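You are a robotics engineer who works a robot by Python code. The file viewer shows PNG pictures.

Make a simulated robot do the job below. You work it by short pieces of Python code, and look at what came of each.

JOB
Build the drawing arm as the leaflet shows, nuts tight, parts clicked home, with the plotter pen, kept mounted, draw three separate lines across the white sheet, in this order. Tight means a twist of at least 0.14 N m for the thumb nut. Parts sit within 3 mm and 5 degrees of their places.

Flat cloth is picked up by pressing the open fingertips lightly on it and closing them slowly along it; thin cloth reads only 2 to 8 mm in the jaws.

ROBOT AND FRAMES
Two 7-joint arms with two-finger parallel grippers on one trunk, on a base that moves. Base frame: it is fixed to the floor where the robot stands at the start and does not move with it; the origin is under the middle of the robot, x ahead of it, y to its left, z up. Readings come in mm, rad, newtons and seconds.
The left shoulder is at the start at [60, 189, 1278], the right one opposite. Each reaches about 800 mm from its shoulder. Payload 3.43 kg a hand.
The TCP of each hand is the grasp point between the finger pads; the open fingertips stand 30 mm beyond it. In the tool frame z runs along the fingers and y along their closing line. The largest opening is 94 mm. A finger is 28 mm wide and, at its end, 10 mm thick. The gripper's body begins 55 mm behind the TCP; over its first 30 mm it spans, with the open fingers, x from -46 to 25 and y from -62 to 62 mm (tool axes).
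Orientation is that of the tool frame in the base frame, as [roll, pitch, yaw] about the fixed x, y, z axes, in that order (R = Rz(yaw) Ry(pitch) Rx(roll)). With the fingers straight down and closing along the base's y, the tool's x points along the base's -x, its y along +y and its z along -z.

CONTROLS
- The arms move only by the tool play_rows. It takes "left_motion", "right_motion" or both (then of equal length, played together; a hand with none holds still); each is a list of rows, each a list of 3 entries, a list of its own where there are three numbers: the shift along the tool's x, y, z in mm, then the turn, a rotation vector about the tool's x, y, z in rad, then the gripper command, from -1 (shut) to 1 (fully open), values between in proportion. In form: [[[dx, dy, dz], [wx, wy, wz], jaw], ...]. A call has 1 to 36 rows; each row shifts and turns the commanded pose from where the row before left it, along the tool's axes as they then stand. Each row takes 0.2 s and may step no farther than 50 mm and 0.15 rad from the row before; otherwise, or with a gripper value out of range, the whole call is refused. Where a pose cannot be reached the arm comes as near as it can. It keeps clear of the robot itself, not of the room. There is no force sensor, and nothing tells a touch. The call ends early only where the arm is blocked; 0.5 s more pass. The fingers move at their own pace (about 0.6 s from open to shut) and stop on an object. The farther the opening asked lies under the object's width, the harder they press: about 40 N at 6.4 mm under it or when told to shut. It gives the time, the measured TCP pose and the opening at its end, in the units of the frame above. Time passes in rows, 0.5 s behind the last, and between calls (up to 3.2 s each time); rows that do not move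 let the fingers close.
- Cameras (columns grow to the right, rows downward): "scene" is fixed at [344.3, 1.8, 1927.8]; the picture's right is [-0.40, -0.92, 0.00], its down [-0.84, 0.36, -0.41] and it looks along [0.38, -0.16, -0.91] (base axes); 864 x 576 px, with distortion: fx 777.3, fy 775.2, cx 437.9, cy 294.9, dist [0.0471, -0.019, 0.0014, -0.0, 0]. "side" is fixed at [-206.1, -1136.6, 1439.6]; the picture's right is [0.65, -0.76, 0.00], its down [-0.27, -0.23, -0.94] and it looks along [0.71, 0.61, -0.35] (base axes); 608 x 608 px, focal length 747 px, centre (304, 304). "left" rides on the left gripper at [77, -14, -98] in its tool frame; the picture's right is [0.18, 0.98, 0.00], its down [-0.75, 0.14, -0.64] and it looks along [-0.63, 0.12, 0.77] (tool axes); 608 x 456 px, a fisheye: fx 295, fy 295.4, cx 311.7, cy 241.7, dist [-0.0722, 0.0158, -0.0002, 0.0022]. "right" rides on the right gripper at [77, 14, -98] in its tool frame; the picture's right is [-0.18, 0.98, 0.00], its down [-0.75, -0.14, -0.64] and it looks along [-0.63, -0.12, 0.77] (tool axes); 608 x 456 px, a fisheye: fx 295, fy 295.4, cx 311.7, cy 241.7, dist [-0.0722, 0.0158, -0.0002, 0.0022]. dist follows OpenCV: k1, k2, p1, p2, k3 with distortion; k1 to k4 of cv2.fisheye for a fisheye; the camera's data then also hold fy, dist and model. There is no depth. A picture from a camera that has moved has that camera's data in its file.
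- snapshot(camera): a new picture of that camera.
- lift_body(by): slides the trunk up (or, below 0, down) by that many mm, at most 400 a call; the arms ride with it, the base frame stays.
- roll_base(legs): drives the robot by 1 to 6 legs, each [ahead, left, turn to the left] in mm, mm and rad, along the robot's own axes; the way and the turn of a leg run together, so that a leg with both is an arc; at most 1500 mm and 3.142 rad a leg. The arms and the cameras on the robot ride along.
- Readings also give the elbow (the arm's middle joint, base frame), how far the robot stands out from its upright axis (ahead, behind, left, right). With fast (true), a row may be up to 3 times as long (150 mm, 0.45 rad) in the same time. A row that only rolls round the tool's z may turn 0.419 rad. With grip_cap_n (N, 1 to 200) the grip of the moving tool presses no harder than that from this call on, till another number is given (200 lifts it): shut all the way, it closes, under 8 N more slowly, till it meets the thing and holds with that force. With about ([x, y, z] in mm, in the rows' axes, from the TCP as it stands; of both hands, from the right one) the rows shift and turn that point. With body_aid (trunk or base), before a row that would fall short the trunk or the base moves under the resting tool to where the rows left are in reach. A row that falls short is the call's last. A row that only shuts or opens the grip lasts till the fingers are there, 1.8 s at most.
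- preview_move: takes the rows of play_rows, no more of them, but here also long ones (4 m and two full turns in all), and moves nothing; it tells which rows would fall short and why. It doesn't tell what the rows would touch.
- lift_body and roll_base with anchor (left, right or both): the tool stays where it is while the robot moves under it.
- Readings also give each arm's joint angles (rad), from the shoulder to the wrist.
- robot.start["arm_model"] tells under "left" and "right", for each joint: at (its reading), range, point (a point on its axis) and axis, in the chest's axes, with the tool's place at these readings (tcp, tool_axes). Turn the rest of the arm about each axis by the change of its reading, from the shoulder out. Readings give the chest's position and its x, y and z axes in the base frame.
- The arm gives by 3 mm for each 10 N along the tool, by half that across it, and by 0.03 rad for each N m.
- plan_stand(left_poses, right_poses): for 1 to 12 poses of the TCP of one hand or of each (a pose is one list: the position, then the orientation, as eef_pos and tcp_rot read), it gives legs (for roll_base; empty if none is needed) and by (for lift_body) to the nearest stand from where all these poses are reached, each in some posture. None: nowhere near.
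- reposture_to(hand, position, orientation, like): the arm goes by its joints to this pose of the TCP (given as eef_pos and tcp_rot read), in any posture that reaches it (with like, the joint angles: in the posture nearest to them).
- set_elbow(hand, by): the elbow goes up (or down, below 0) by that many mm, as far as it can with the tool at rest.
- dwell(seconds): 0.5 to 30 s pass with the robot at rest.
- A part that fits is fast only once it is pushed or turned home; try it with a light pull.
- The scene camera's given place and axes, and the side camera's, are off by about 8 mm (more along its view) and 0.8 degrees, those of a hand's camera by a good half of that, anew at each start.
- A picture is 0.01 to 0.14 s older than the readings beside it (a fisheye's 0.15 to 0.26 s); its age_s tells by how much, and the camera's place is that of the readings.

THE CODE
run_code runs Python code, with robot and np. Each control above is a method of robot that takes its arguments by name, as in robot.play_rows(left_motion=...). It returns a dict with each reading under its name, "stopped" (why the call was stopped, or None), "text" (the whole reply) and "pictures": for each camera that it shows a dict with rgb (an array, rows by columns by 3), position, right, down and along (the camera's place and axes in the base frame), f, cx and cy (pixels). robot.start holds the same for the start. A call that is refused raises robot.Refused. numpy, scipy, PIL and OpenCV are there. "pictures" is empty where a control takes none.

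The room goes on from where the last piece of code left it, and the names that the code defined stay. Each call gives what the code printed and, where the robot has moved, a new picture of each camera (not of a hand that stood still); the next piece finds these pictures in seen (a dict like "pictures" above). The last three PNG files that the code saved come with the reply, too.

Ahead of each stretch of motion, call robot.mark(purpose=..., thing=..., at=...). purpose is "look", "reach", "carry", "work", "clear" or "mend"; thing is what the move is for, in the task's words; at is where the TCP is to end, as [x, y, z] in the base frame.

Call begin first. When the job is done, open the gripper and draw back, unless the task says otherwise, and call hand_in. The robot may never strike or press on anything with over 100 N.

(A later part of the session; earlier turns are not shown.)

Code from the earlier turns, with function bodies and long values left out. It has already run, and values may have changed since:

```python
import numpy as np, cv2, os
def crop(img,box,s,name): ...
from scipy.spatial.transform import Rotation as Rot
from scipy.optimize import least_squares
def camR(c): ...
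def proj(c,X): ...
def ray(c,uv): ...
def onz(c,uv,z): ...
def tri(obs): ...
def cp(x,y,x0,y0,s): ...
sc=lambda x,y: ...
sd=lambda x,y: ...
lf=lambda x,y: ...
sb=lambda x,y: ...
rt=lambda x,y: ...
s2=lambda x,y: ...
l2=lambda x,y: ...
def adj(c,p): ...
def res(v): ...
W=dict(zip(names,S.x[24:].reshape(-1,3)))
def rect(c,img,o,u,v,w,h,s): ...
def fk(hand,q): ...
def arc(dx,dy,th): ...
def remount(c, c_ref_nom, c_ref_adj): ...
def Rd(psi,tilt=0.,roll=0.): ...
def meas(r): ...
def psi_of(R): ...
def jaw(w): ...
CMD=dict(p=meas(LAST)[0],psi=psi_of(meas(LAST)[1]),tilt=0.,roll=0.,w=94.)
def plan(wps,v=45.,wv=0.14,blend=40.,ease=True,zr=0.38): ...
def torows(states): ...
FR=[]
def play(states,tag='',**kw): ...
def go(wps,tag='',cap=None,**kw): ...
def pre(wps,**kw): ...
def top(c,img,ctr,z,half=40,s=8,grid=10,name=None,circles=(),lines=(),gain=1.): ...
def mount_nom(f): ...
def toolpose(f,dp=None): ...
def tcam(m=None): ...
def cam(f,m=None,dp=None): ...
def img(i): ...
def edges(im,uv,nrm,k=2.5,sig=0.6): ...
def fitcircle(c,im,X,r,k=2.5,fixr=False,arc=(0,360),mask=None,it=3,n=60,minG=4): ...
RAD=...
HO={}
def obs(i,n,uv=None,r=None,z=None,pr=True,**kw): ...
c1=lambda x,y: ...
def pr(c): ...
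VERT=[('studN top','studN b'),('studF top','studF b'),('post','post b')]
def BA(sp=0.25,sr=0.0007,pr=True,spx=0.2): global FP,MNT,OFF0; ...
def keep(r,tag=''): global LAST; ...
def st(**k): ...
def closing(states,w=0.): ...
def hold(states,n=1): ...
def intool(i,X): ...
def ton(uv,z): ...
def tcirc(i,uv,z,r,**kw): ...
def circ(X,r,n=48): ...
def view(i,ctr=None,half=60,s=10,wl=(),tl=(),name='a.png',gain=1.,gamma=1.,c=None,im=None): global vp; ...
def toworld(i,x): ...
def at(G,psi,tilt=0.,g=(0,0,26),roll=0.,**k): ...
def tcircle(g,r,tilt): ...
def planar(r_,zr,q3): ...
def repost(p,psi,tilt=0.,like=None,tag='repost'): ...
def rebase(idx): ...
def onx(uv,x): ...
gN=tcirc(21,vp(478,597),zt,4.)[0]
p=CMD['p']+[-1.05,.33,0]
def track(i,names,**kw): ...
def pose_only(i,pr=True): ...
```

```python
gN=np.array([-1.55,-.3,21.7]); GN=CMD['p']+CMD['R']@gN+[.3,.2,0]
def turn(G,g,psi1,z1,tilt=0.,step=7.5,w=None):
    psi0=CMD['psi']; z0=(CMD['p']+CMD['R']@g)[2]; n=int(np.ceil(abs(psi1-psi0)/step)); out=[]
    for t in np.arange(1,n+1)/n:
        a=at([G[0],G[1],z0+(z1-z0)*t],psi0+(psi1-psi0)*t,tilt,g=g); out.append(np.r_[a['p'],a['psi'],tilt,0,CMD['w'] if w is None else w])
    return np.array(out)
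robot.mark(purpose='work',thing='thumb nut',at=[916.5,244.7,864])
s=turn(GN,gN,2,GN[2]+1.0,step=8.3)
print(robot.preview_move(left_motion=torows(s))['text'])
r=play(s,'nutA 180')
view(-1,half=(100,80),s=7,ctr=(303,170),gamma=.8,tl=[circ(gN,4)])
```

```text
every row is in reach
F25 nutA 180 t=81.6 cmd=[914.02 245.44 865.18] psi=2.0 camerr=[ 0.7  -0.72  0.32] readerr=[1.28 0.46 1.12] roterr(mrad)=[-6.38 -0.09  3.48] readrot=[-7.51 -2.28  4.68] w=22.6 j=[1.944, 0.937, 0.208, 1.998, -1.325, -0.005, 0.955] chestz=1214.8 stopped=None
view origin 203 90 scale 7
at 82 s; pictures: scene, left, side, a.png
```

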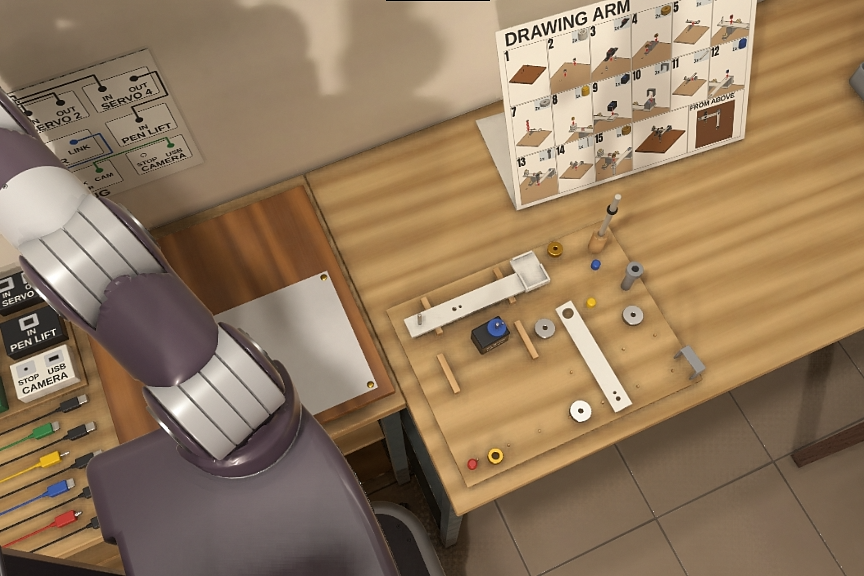

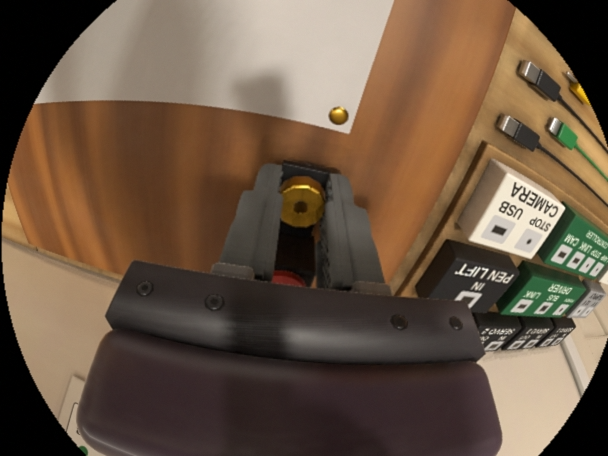

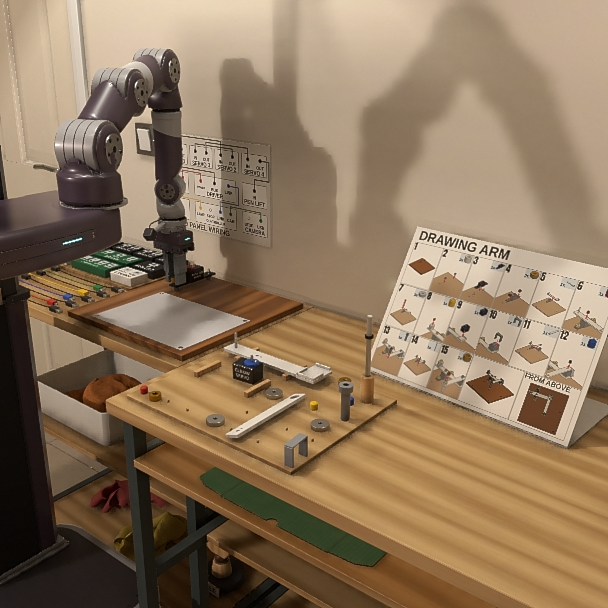

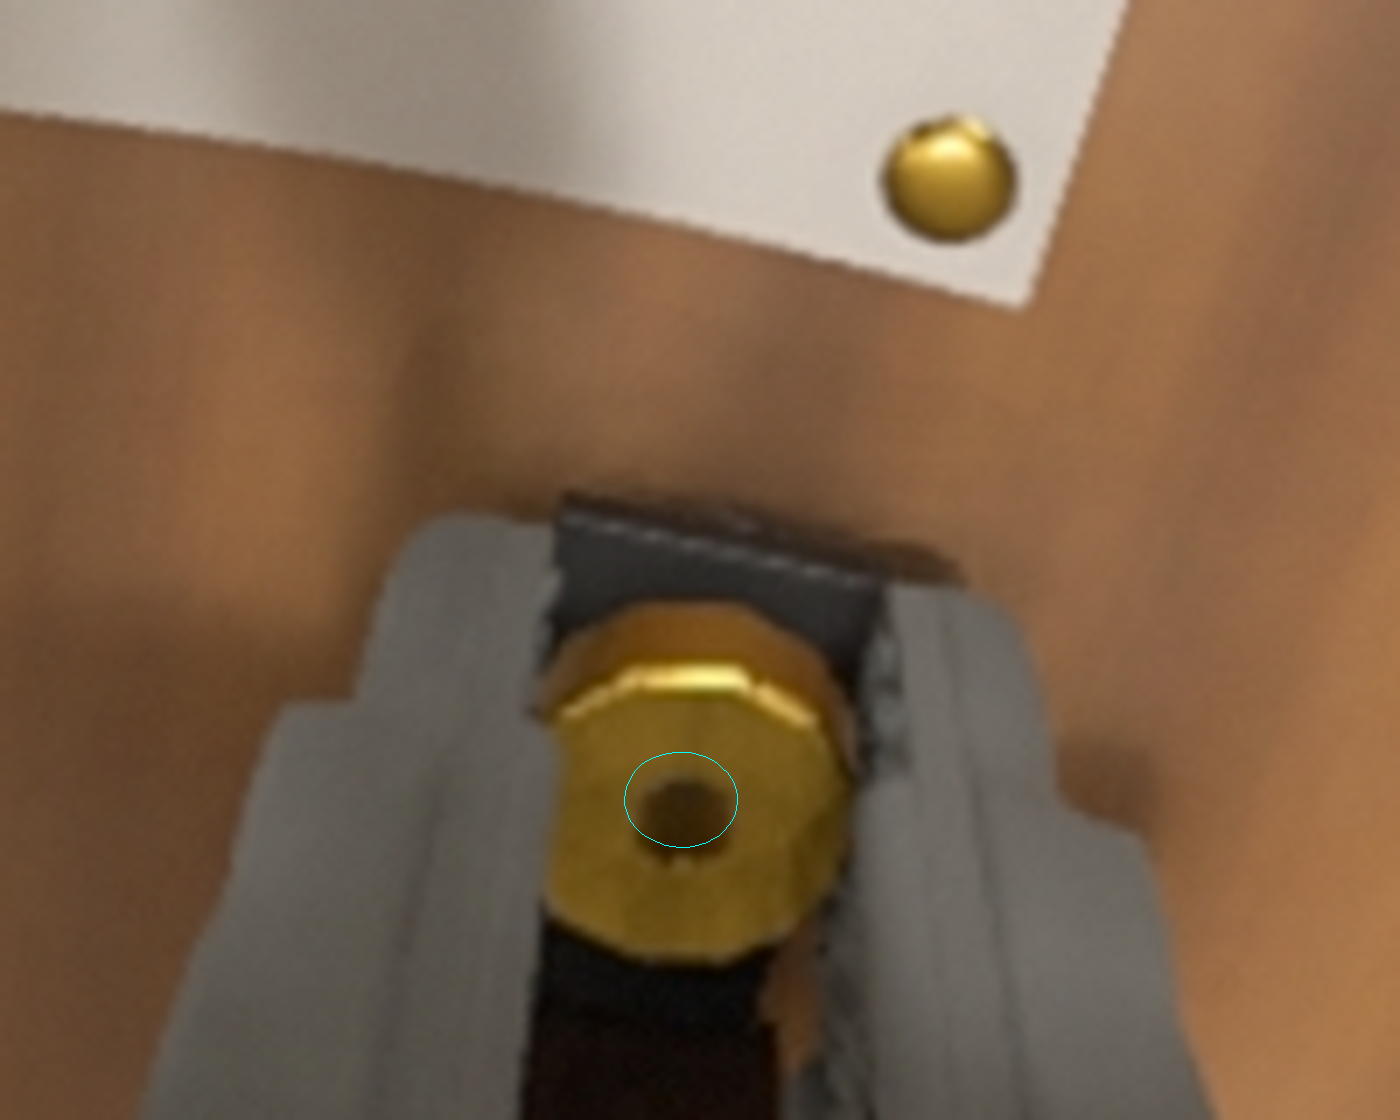

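```python
obs(25,'pin3',r=5.3,fixr=True); HO[25,'sheetFL']=np.array(vp(1025,310)); pose_only(25)
def onaxis(c,uv,xy):
    d=ray(c,uv); o=c['position']; t=((np.array(xy[:2])-o[:2])@d[:2])/(d[:2]@d[:2]); return o+t*d
u=vp(684,816); X=onaxis(cam(25),u,W['studN top']); print(X,intool(25,X))
X=onaxis(cam(24),proj(tcam(),[-1.55,-.35,21.7])[0],W['studN top']); print(X,intool(24,X))
X=onaxis(cam(25),vp(720,550),W['studN top']+[-12.9,-.4,0]); print('flange end',X)
crop(seen['side']['rgb'],(150,240,230,310),14,'a.png')
```

```text
25 pin3 [876.95 254.06 812.17] r 5.30 e 0.31 ok 0.77 [334.83 116.68]
dp [-1.1  -1.12 -0.53] true-cmd [-0.41 -1.85 -0.21] res [ 0.84 -0.33 -0.89  0.28]
[916.47 243.68 843.21] [-2.86  0.12 21.76]
[916.27 244.96 847.06] [-1.65 -0.34 21.86]
flange end [903.61 243.21 825.81]
at 82 s; pictures: a.png
```

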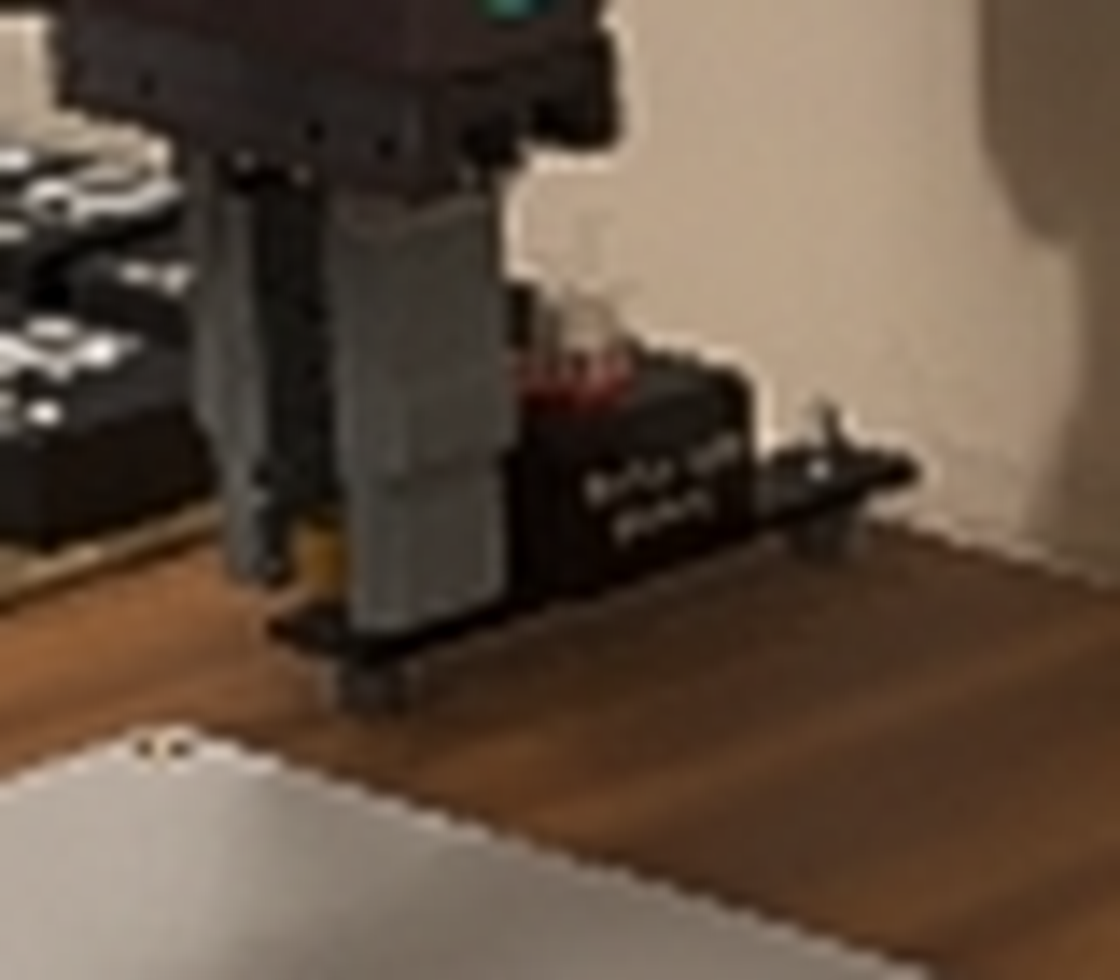

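```python
del HO[25,'pin3']; obs(25,'pin3',vp(950,180),r=5.3,fixr=True,k=1.5); pose_only(25)
gN=np.array([-2.5,0,21.7]); GN=CMD['p']+CMD['R']@gN; print(GN)
s=turn(GN+[-.2,-.2,0],gN,-176,GN[2]-3.0,step=8.3)
print(robot.preview_move(left_motion=torows(s))['text'])
r=play(s,'nutA 360')
view(-1,half=(100,80),s=7,ctr=(303,170),gamma=.8,tl=[circ(gN,4)])
```

```text
25 pin3 [874.59 254.44 812.17] r 5.30 e 0.11 ok 1.00 [338.18 115.47]
dp [-0.65 -1.98 -0.  ] true-cmd [ 0.04 -2.7   0.31] res [ 0.75 -0.32 -0.77  0.29]
[916.52 245.52 843.48]
every row is in reach
F26 nutA 360 t=86.5 cmd=[918.81 245.5  862.18] psi=-176.0 camerr=[-1.56  0.22  3.16] readerr=[-1.31 -0.7   3.32] roterr(mrad)=[-2.42  2.57  1.61] readrot=[-2.94  4.81  1.19] w=22.6 j=[1.936, 1.023, 0.061, 2.063, -2.728, -0.002, -0.744] chestz=1215.2 stopped=None
view origin 203 90 scale 7
at 86 s; pictures: scene, left, side, a.png
```

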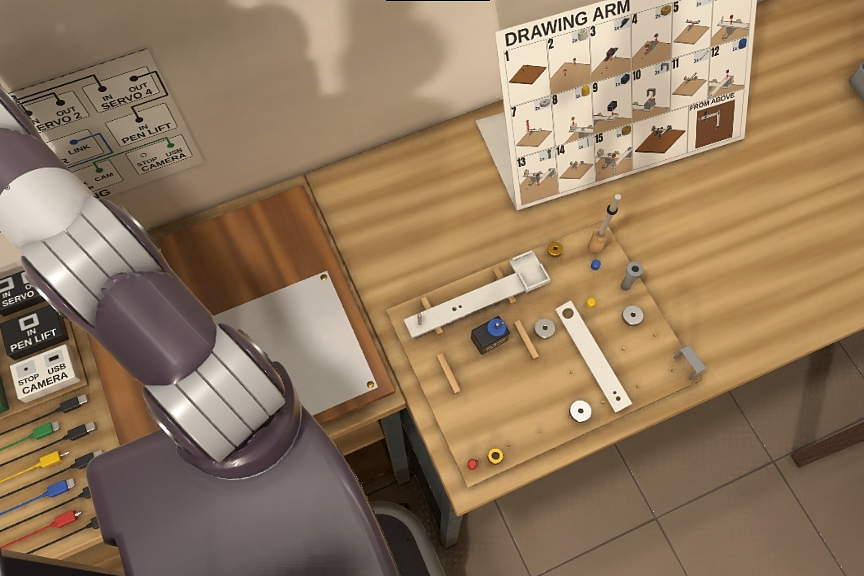

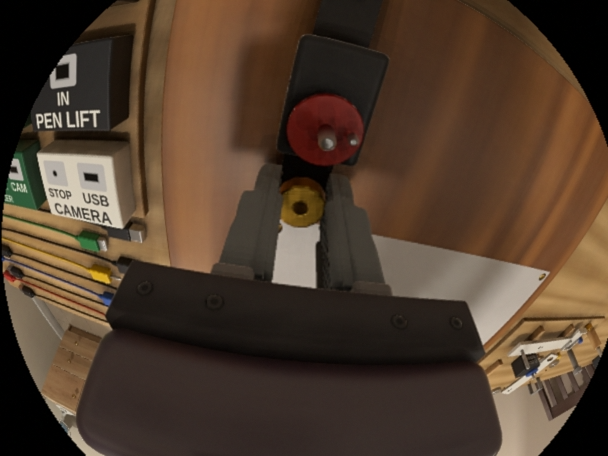

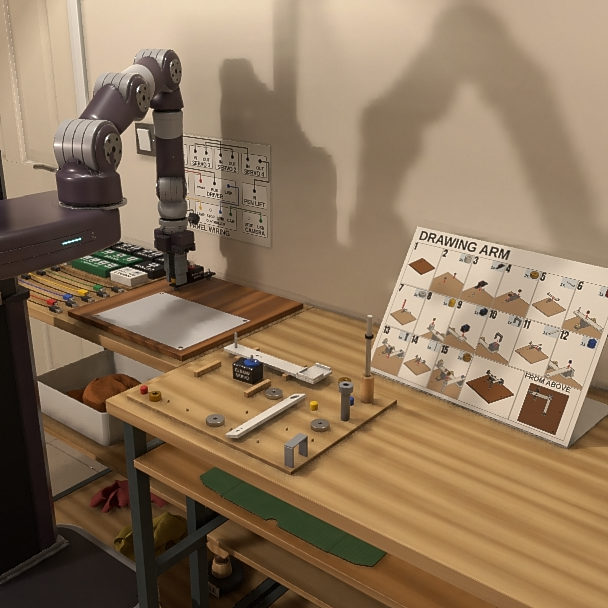

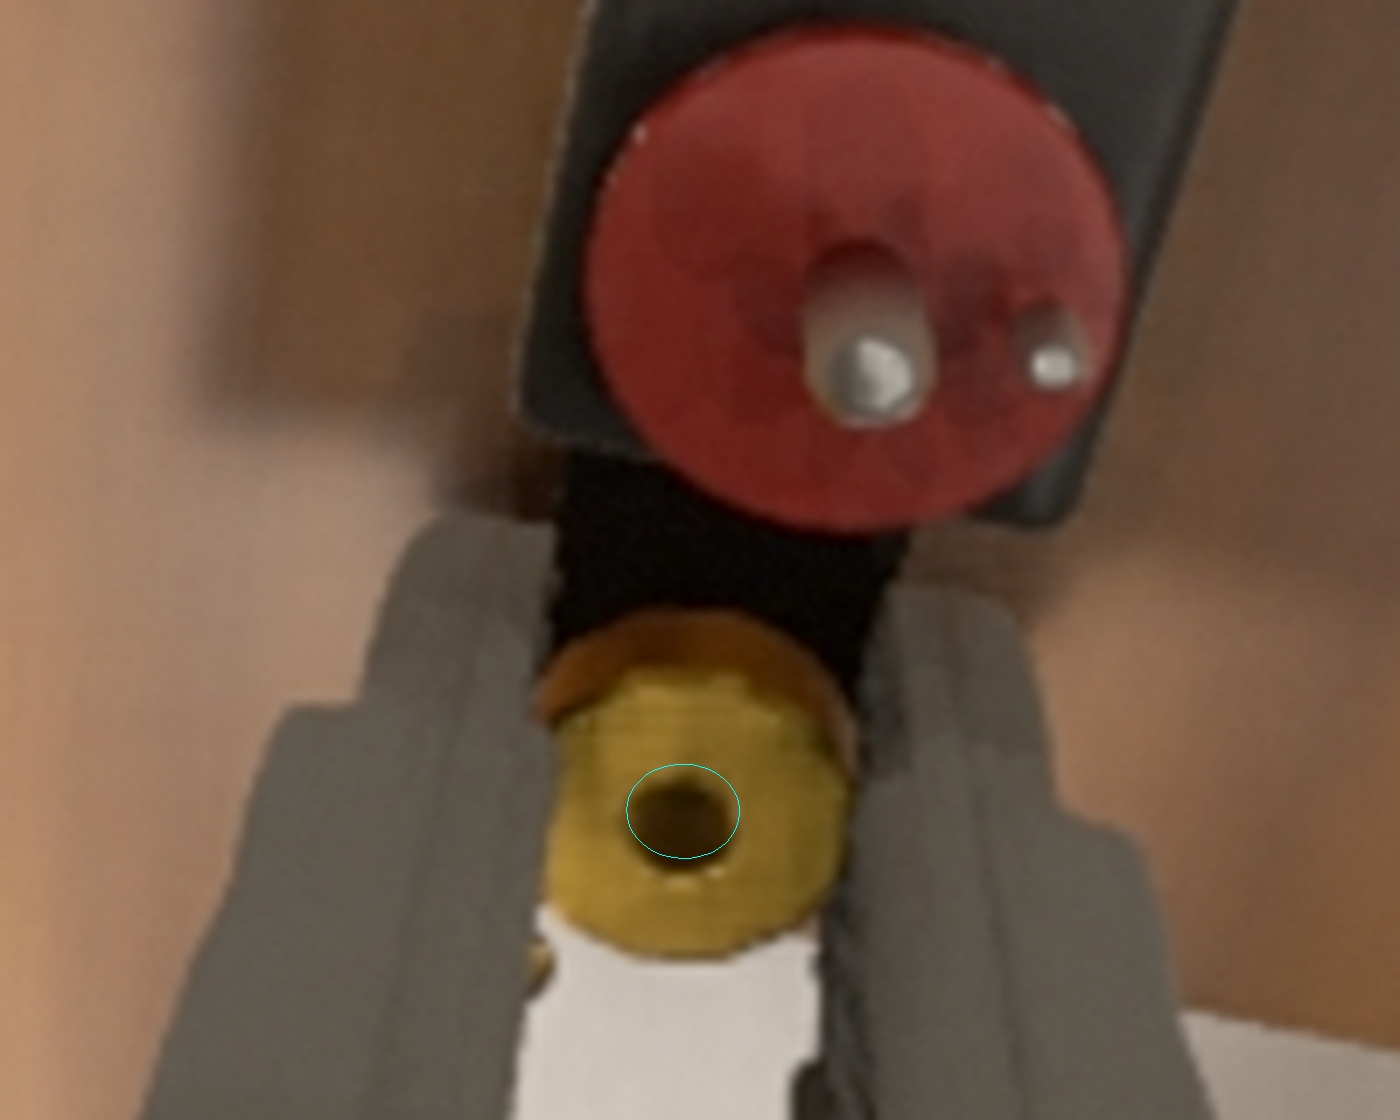

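```python
obs(26,'shorn'); HO[26,'spin']=np.array(vp(1051,366)); pose_only(26)
X=onaxis(cam(26),vp(684,820),W['studN top']); print(X,intool(26,X))
GN=np.array([916.1,245.3,0]); GN[2]=(CMD['p']+CMD['R']@gN)[2]
s=turn(GN,gN,-296,GN[2]+.8,step=8.3)
print(robot.preview_move(left_motion=torows(s))['text'])
r=play(s,'nutA 480')
view(-1,half=(120,90),s=6,ctr=(303,180),gamma=.8,tl=[circ(gN,4)])
```

```text
26 shorn [961.31 246.97 862.72] r 14.10 e 0.15 ok 1.00 [324.96 131.12]
dp [ 0.99 -0.8  -0.27] true-cmd [-0.57 -0.58  2.89] res [ 0.03  0.16 -0.01 -0.17]
[916.31 244.73 845.32] [-1.89  0.01 19.76]
every row is in reach
F27 nutA 480 t=89.8 cmd=[915.   243.05 862.98] psi=-296.0 camerr=[-0.6   1.09  2.66] readerr=[1.6  1.35 2.02] roterr(mrad)=[ 2.94  3.83 -2.47] readrot=[ 6.51  1.93 -2.41] w=22.6 j=[1.932, 1.023, 0.056, 2.079, -2.882, 0.017, -2.683] chestz=1213.6 stopped=None
view origin 183 90 scale 6
at 90 s; pictures: scene, left, side, a.png
```

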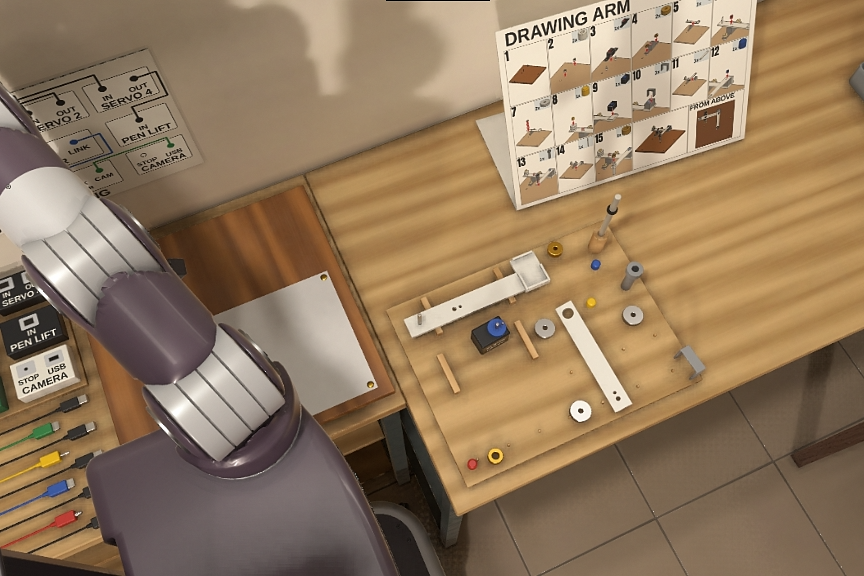

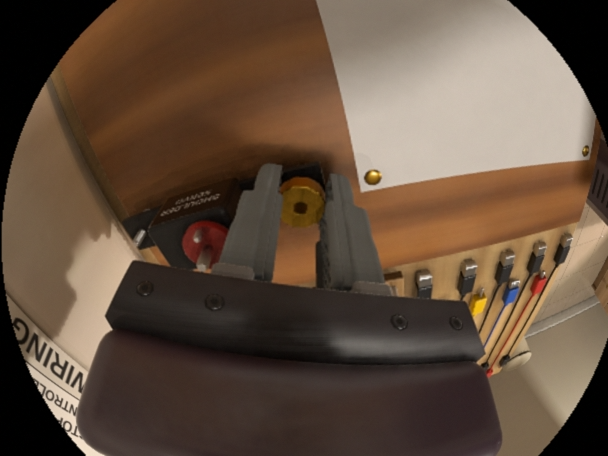

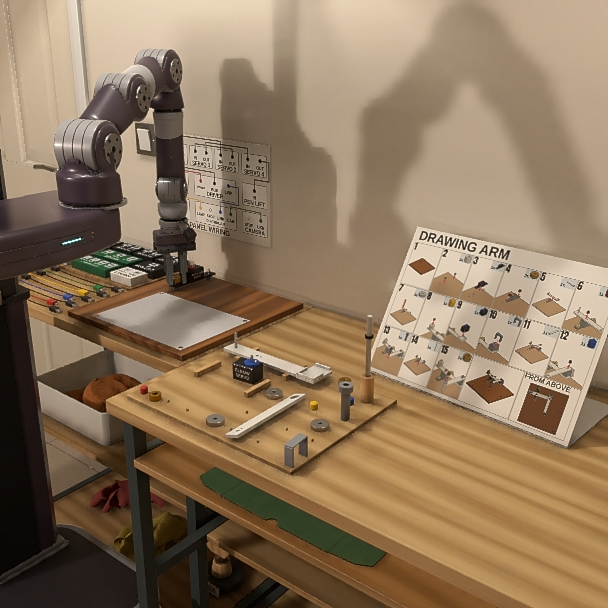

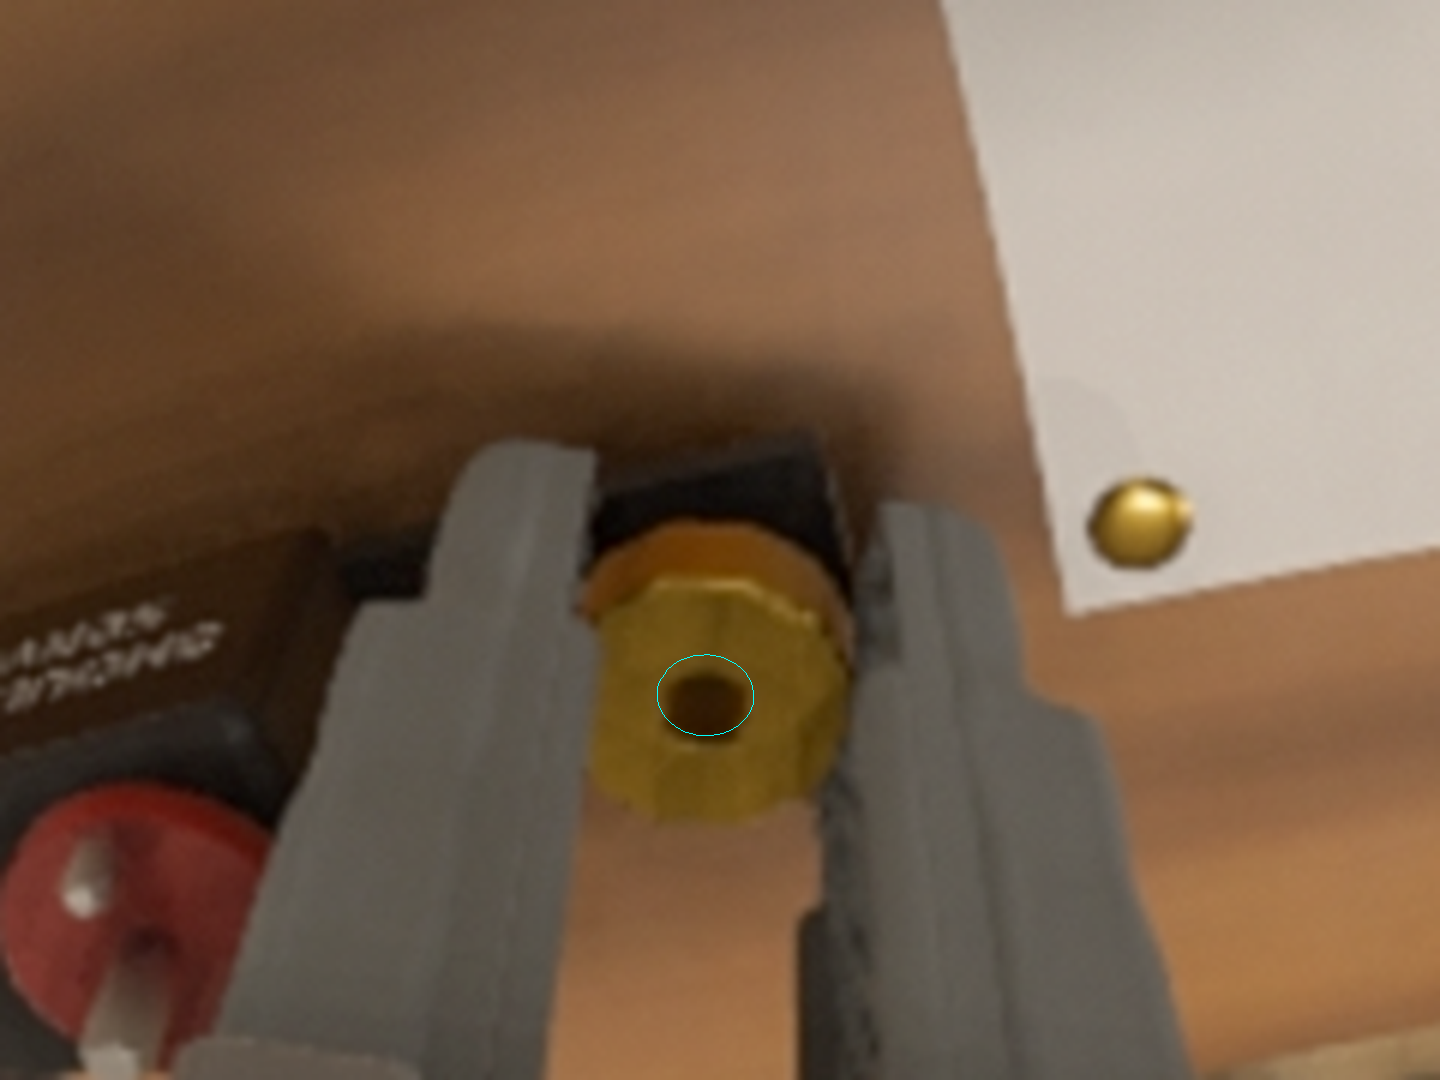

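```python
obs(27,'pin3',vp(1139,523),r=5.3,fixr=True,k=1.5); HO[27,'sheetFL']=np.array(vp(1070,615)); HO[27,'spin']=np.array(vp(84,897)); obs(27,'pin4',(586,151),r=5.3,fixr=True,k=1.5); del HO[27,'pin4']
pose_only(27)
X=onaxis(cam(27),vp(705,703),W['studN top']); print(X,intool(27,X))
r=go([dict(dz=5.5)],'pull nutA',v=3)
obs(28,'pin3',r=5.3,fixr=True,k=2); pose_only(28); print(HO[27,'pin3'],HO[28,'pin3'])
view(-1,half=(120,90),s=6,ctr=(303,180),gamma=.8,tl=[circ(gN,4)])
```

```text
27 pin3 [874.58 257.87 812.17] r 5.30 e 0.12 ok 1.00 [372.47 177.  ]
27 pin4 [678.72 264.12 812.2 ] r 5.30 e 0.12 ok 1.00 [585.31 150.54]
dp [ 0.2  -1.47 -0.19] true-cmd [-0.4  -0.38  2.46] res [-0.93 -2.42 -0.35 -1.61  1.19  3.04]
[915.81 244.87 844.65] [-2.6   0.   20.78]
F28 pull nutA t=90.7 cmd=[915.   243.05 868.48] psi=-296.0 camerr=[ 0.9   1.4  -4.12] readerr=[ 1.7   1.35 -3.38] roterr(mrad)=[1.31 6.42 0.81] readrot=[2.43 7.26 0.58] w=22.6 j=[1.934, 1.028, 0.04, 2.089, -2.873, 0.014, -2.69] chestz=1214.3 stopped=None
28 pin3 [875.53 254.66 812.17] r 5.30 e 0.09 ok 1.00 [372.55 173.03]
dp [-0.14 -1.2  -0.29] true-cmd [ 0.76  0.2  -4.4 ] res [-0.   -0.04]
[372.47 177.  ] [372.55 173.03]
view origin 183 90 scale 6
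at 91 s; pictures: scene, side, a.png
```

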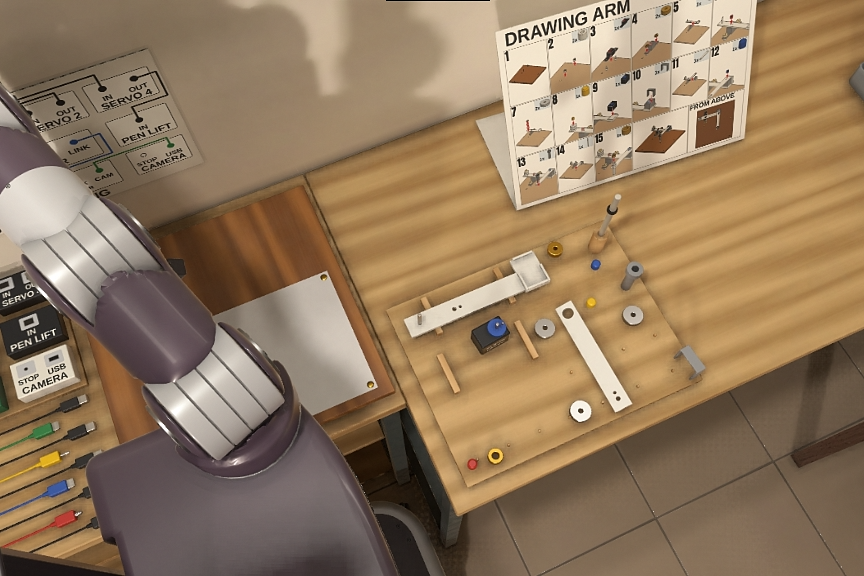

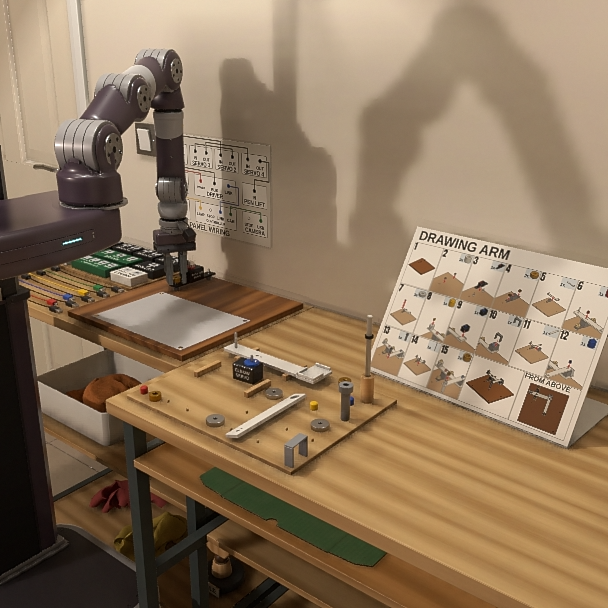

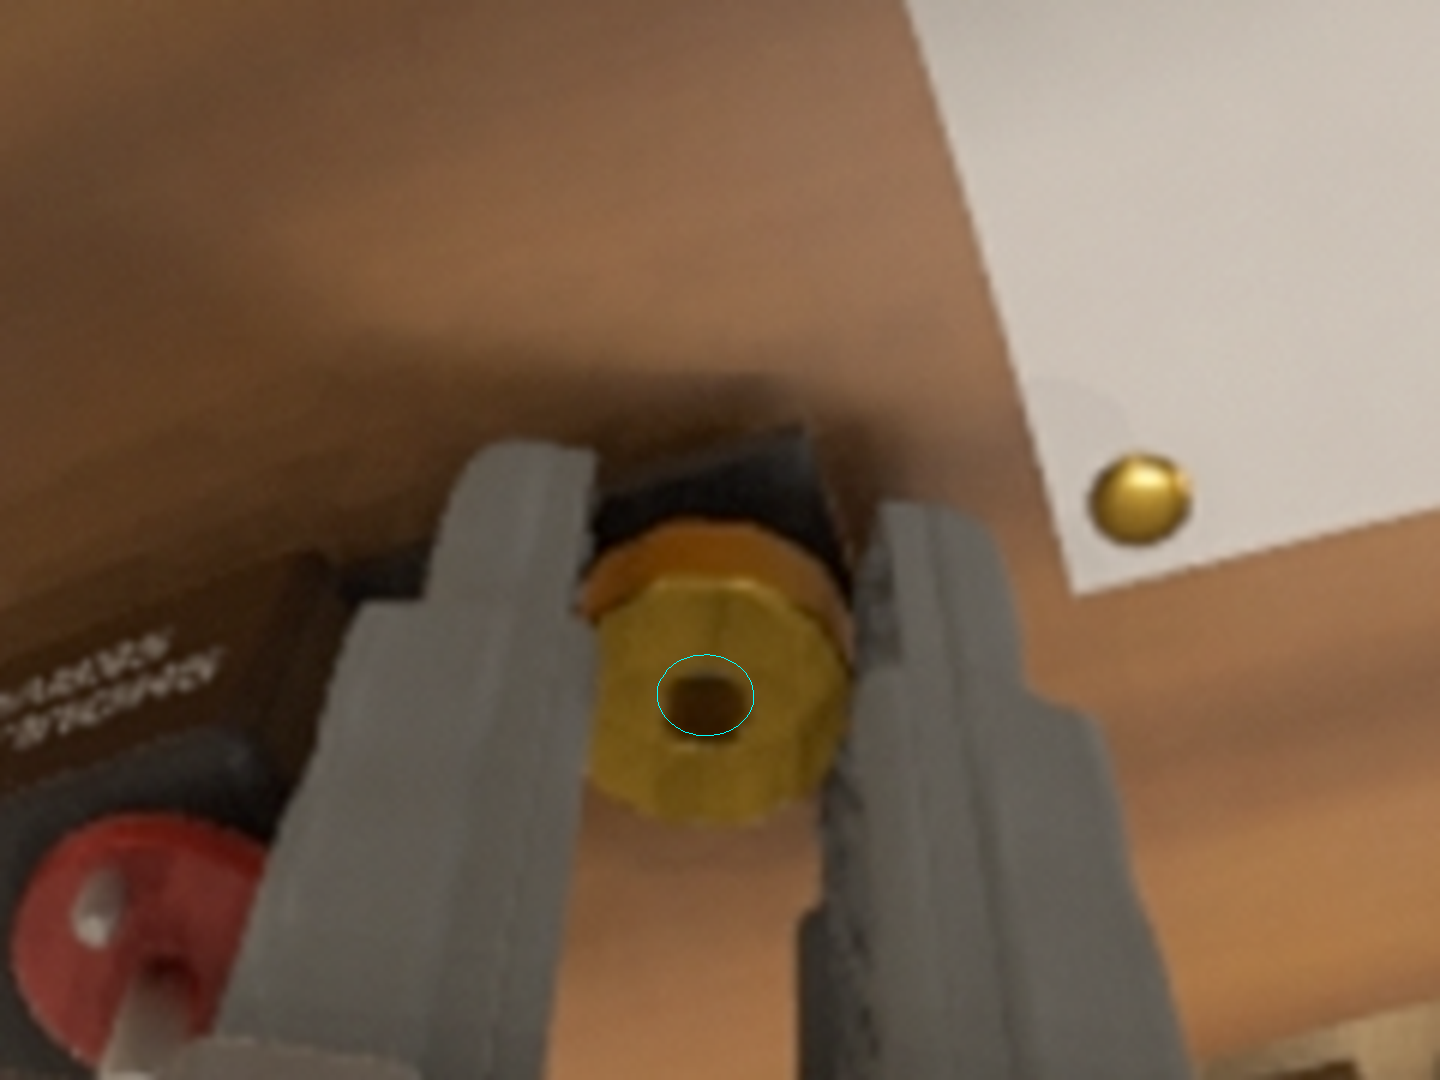

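```python
del HO[27,'pin3'],HO[27,'sheetFL'],HO[27,'spin'],HO[25,'pin3'],HO[25,'sheetFL'],HO[26,'spin'],HO[26,'shorn']
def go(wps,tag='',cap=None,**kw):
    return play(hold(plan(wps,**kw)),tag,**({} if cap is None else dict(grip_cap_n=cap)))
def spin(psi1,step=22.,ease=True):
    s0=st(); n=int(np.ceil(abs(psi1-s0[3])/step+(1 if ease else 0))); w_=np.ones(n)
    if ease: w_[0]=w_[-1]=.5
    out=np.tile(s0,(n,1)); out[:,3]=s0[3]+(psi1-s0[3])*np.cumsum(w_)/w_.sum(); return out
def seq(*fns):
    "chain state lists; each fn is called with CMD set to the end of the one before"
    save=dict(CMD); out=[]
    for fn in fns:
        s=np.atleast_2d(fn()); out.append(s); e=s[-1]; CMD.update(p=e[:3].copy(),psi=e[3],tilt=e[4],roll=e[5],w=e[6],R=Rd(*e[3:6]))
    CMD.update(save); return np.vstack(out)
def torows(states):
    p,R=CMD['p'].copy(),CMD['R'].copy(); rows=[]
    for s in states:
        R2=Rd(*s[3:6]); d=R.T@(s[:3]-p); w_=Rot.from_matrix(R.T@R2).as_rotvec(); d[np.abs(d)<1e-9]=0; w_[np.abs(w_)<1e-9]=0
        rows.append([d.tolist(),w_.tolist(),jaw(s[6])]); p,R=s[:3].copy(),R2
    return rows
s=seq(lambda:st(p=np.array([915.3,243.7,864.])),lambda:st(w=29.5),lambda:st(p=np.array([916.0,245.1,862.5])),lambda:spin(244),lambda:st())
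print(len(s),robot.preview_move(left_motion=torows(s))['text'])
r=play(s,'unwound')
view(-1,half=(120,90),s=6,ctr=(303,180),gamma=.8,tl=[circ([0,0,20],4)])
```

```text
30 every row is in reach
F29 unwound t=97.0 cmd=[916.  245.1 862.5] psi=244.0 camerr=[-0.12  0.69  2.37] readerr=[-0.1  1.3  0.9] roterr(mrad)=[-3.09  1.78  4.65] readrot=[-5.66  2.07  7.99] w=29.2 j=[1.941, 0.972, 0.159, 2.014, 1.861, 0.003, 2.0] chestz=1214.1 stopped=None
view origin 183 90 scale 6
at 97 s; pictures: scene, left, side, a.png
```

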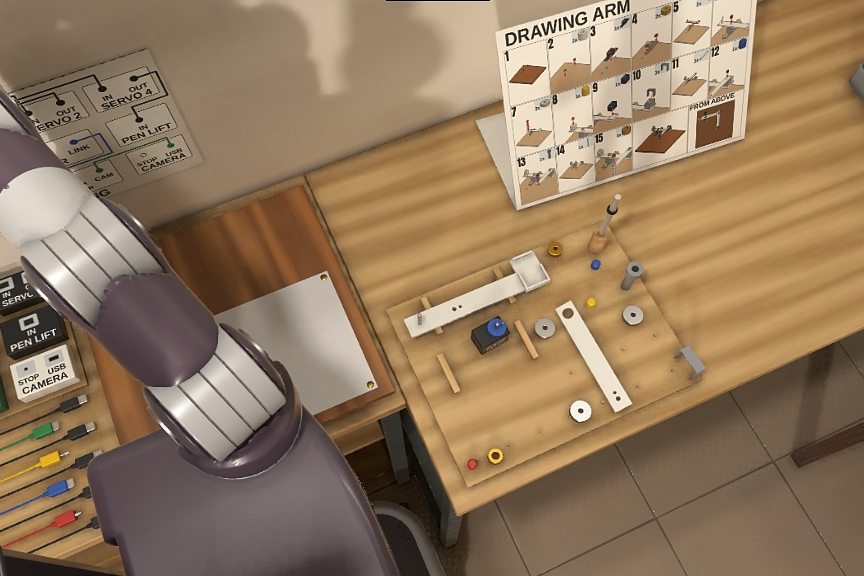

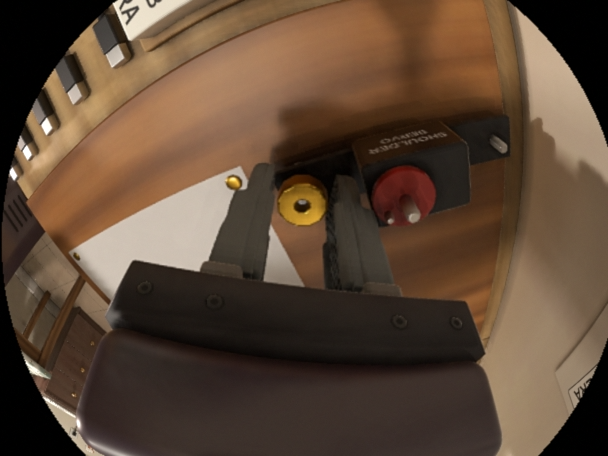

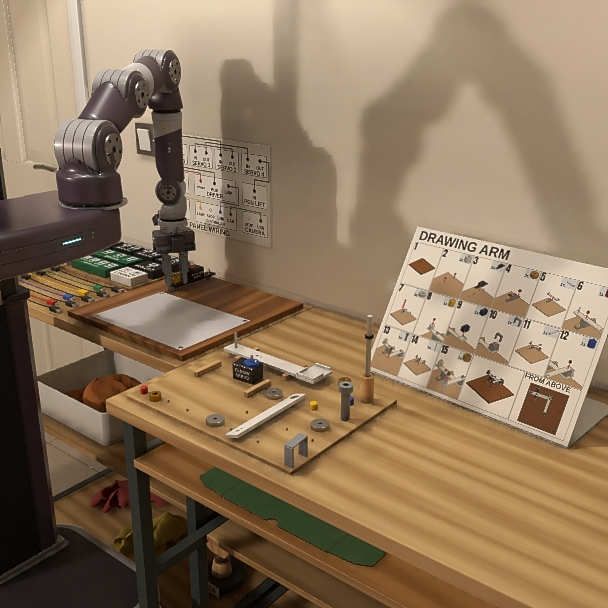

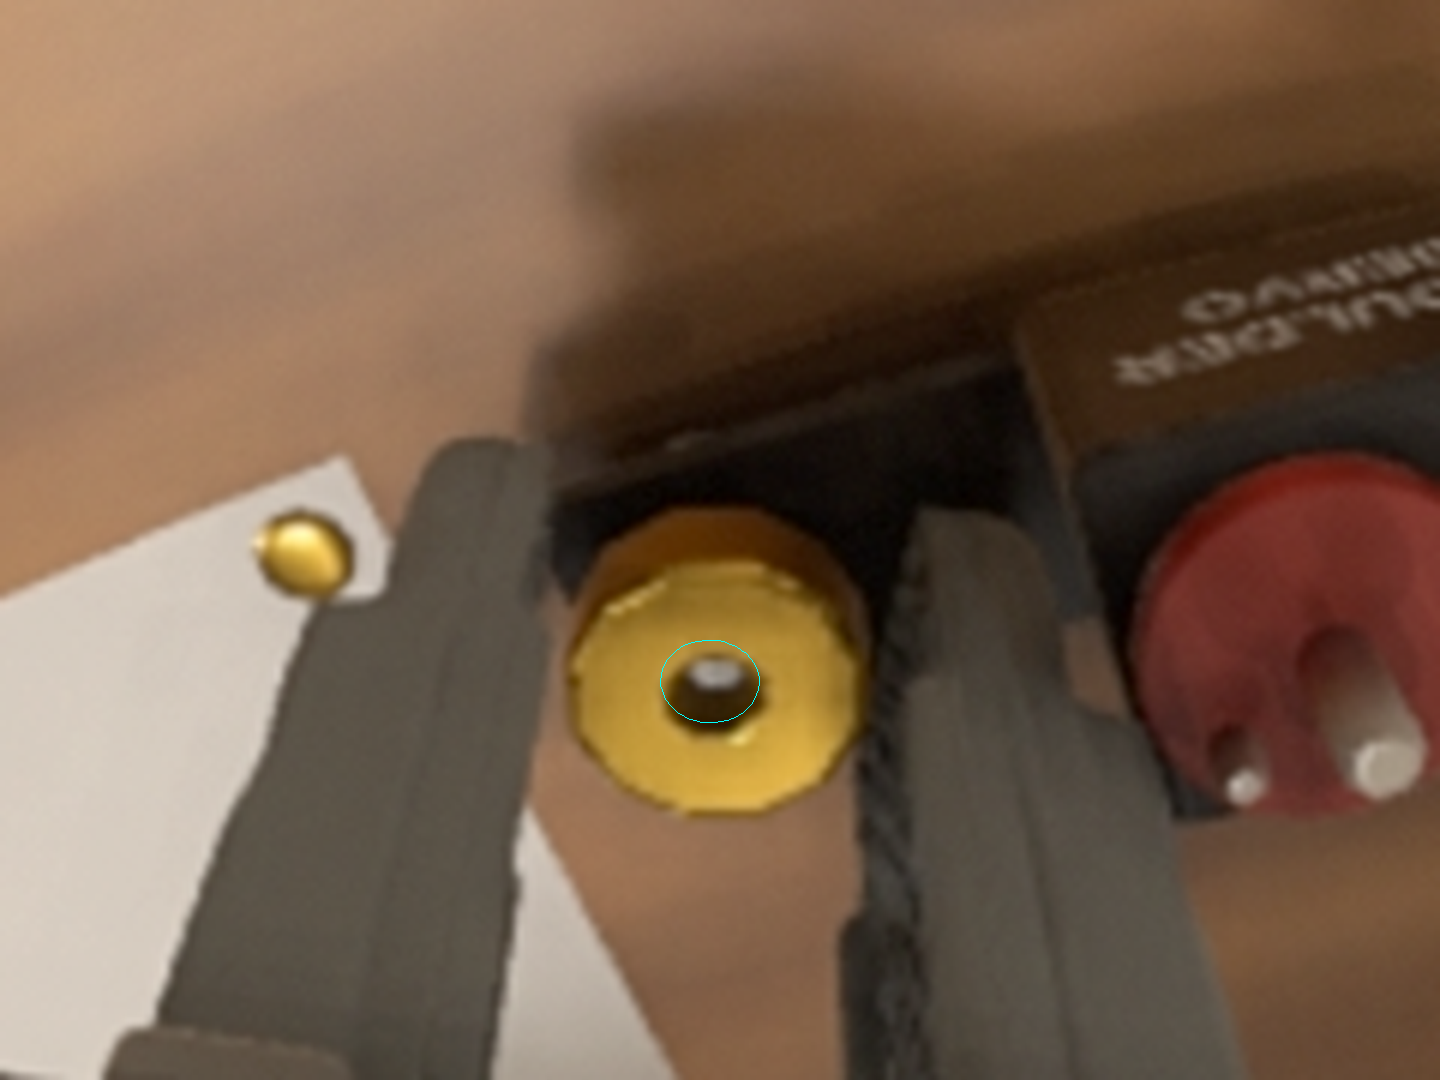

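```python
s=seq(lambda:st(w=0.),lambda:st(p=CMD['p']+[0,0,-.6]),lambda:spin(-116,step=16),lambda:st())
print(len(s),robot.preview_move(left_motion=torows(s))['text'])
r=play(s,'nutA 840')
view(-1,half=(120,90),s=6,ctr=(303,180),gamma=.8,tl=[circ([0,0,20],4)])
```

```text
27 every row is in reach
F30 nutA 840 t=103.1 cmd=[916.  245.1 861.9] psi=-116.0 camerr=[0.62 2.18 1.03] readerr=[1.3 1.5 2. ] roterr(mrad)=[ 2.14  4.21 -3.67] readrot=[-0.22  4.11 -3.01] w=22.7 j=[1.939, 0.979, 0.154, 2.011, -1.283, 0.002, -1.148] chestz=1214.1 stopped=None
view origin 183 90 scale 6
at 103 s; pictures: scene, left, side, a.png
```

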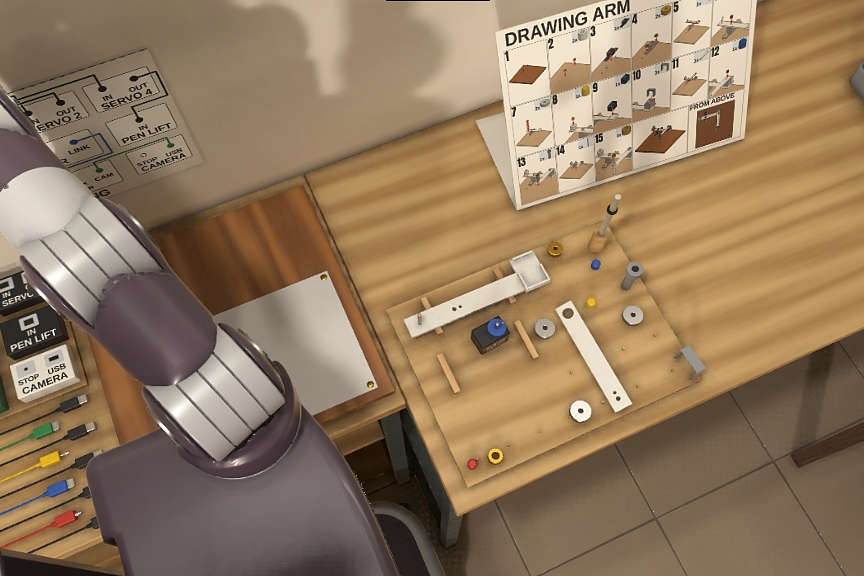

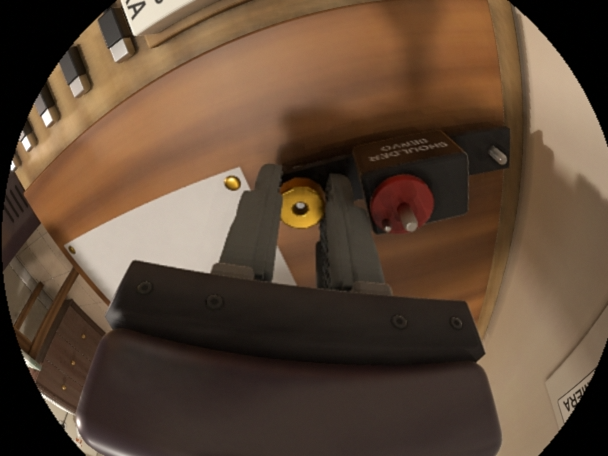

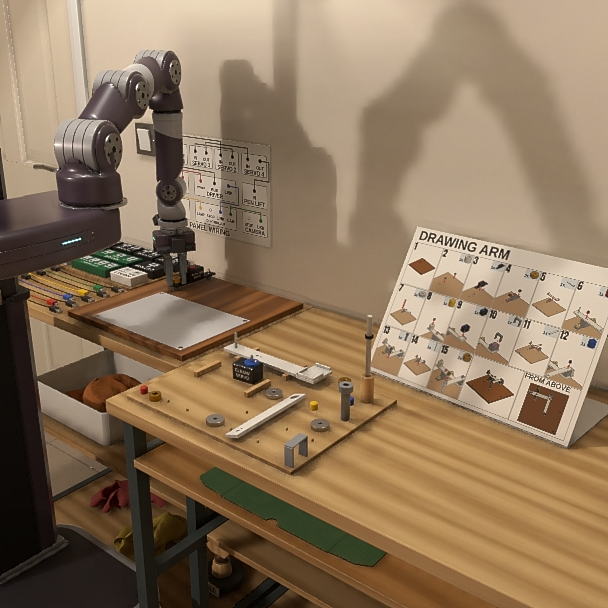

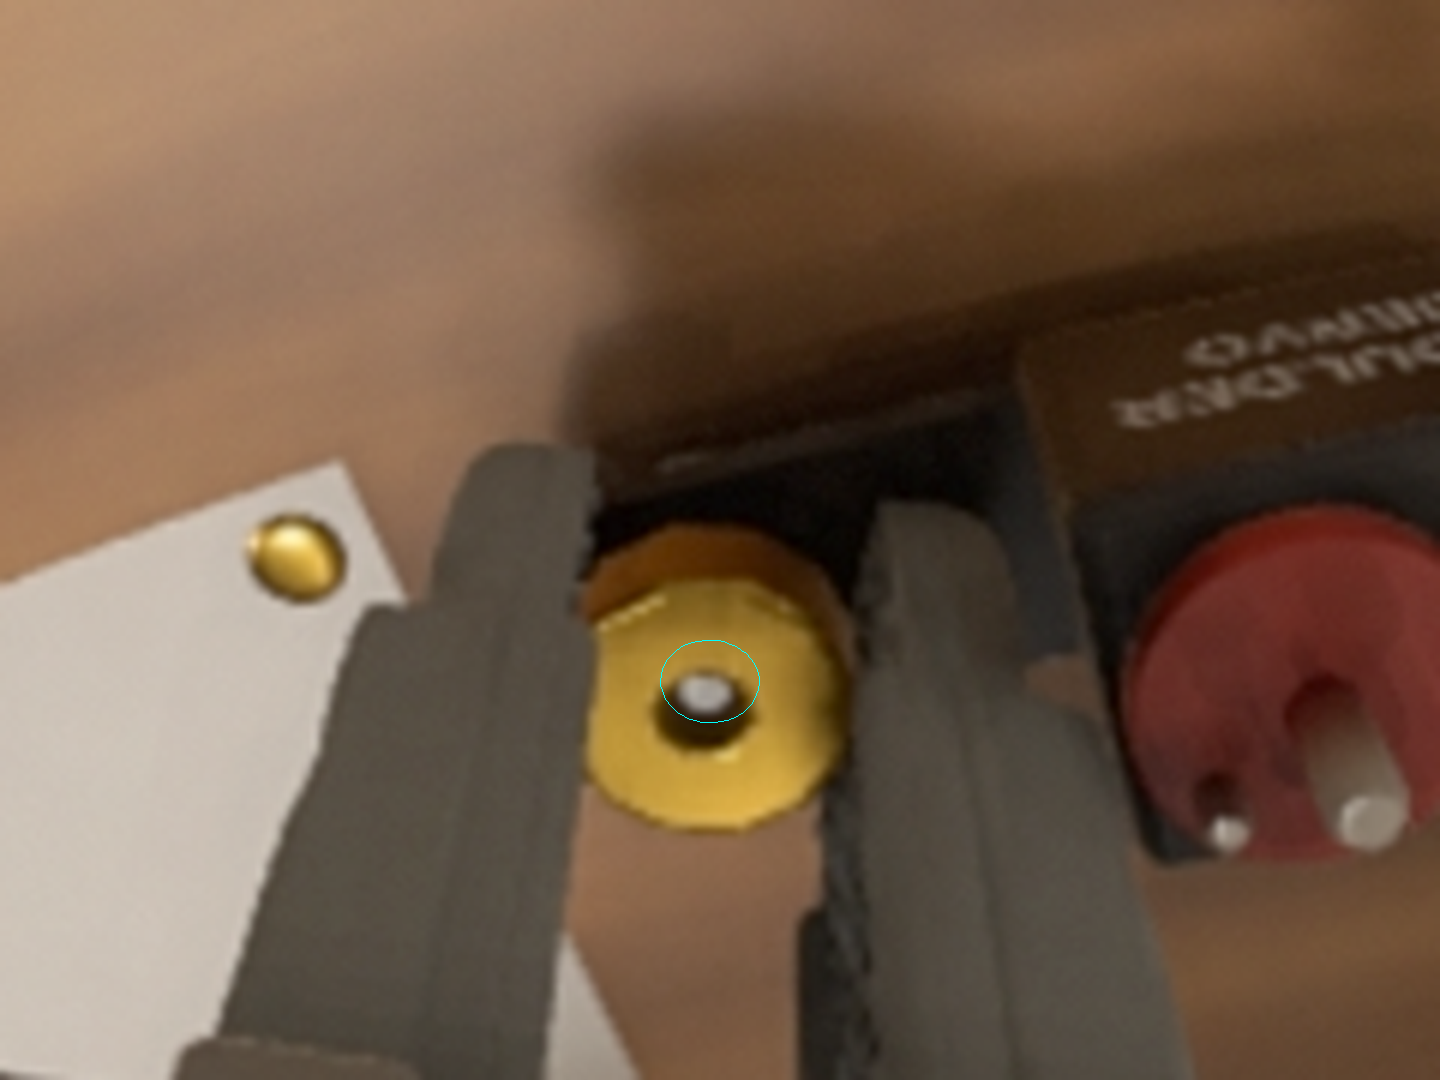

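```python
s=seq(lambda:st(p=CMD['p']+[0,0,-.4]),lambda:spin(-296,step=16),lambda:st(),lambda:st())
print(len(s),robot.preview_move(left_motion=torows(s))['text'])
r=play(s,'nutA 1020')
view(-1,half=(60,50),s=10,ctr=(303,195),gamma=.8)
```

```text
16 every row is in reach
F31 nutA 1020 t=106.4 cmd=[916.  245.1 861.5] psi=-296.0 camerr=[-0.15 -1.8   1.31] readerr=[-0.7 -0.2  0.4] roterr(mrad)=[-6.13  6.2  -4.91] readrot=[-4.28  9.44 -3.44] w=22.7 j=[1.937, 0.976, 0.161, 2.007, -2.848, -0.003, -2.724] chestz=1214.1 stopped=None
view origin 243 145 scale 10
at 106 s; pictures: scene, left, side, a.png
```

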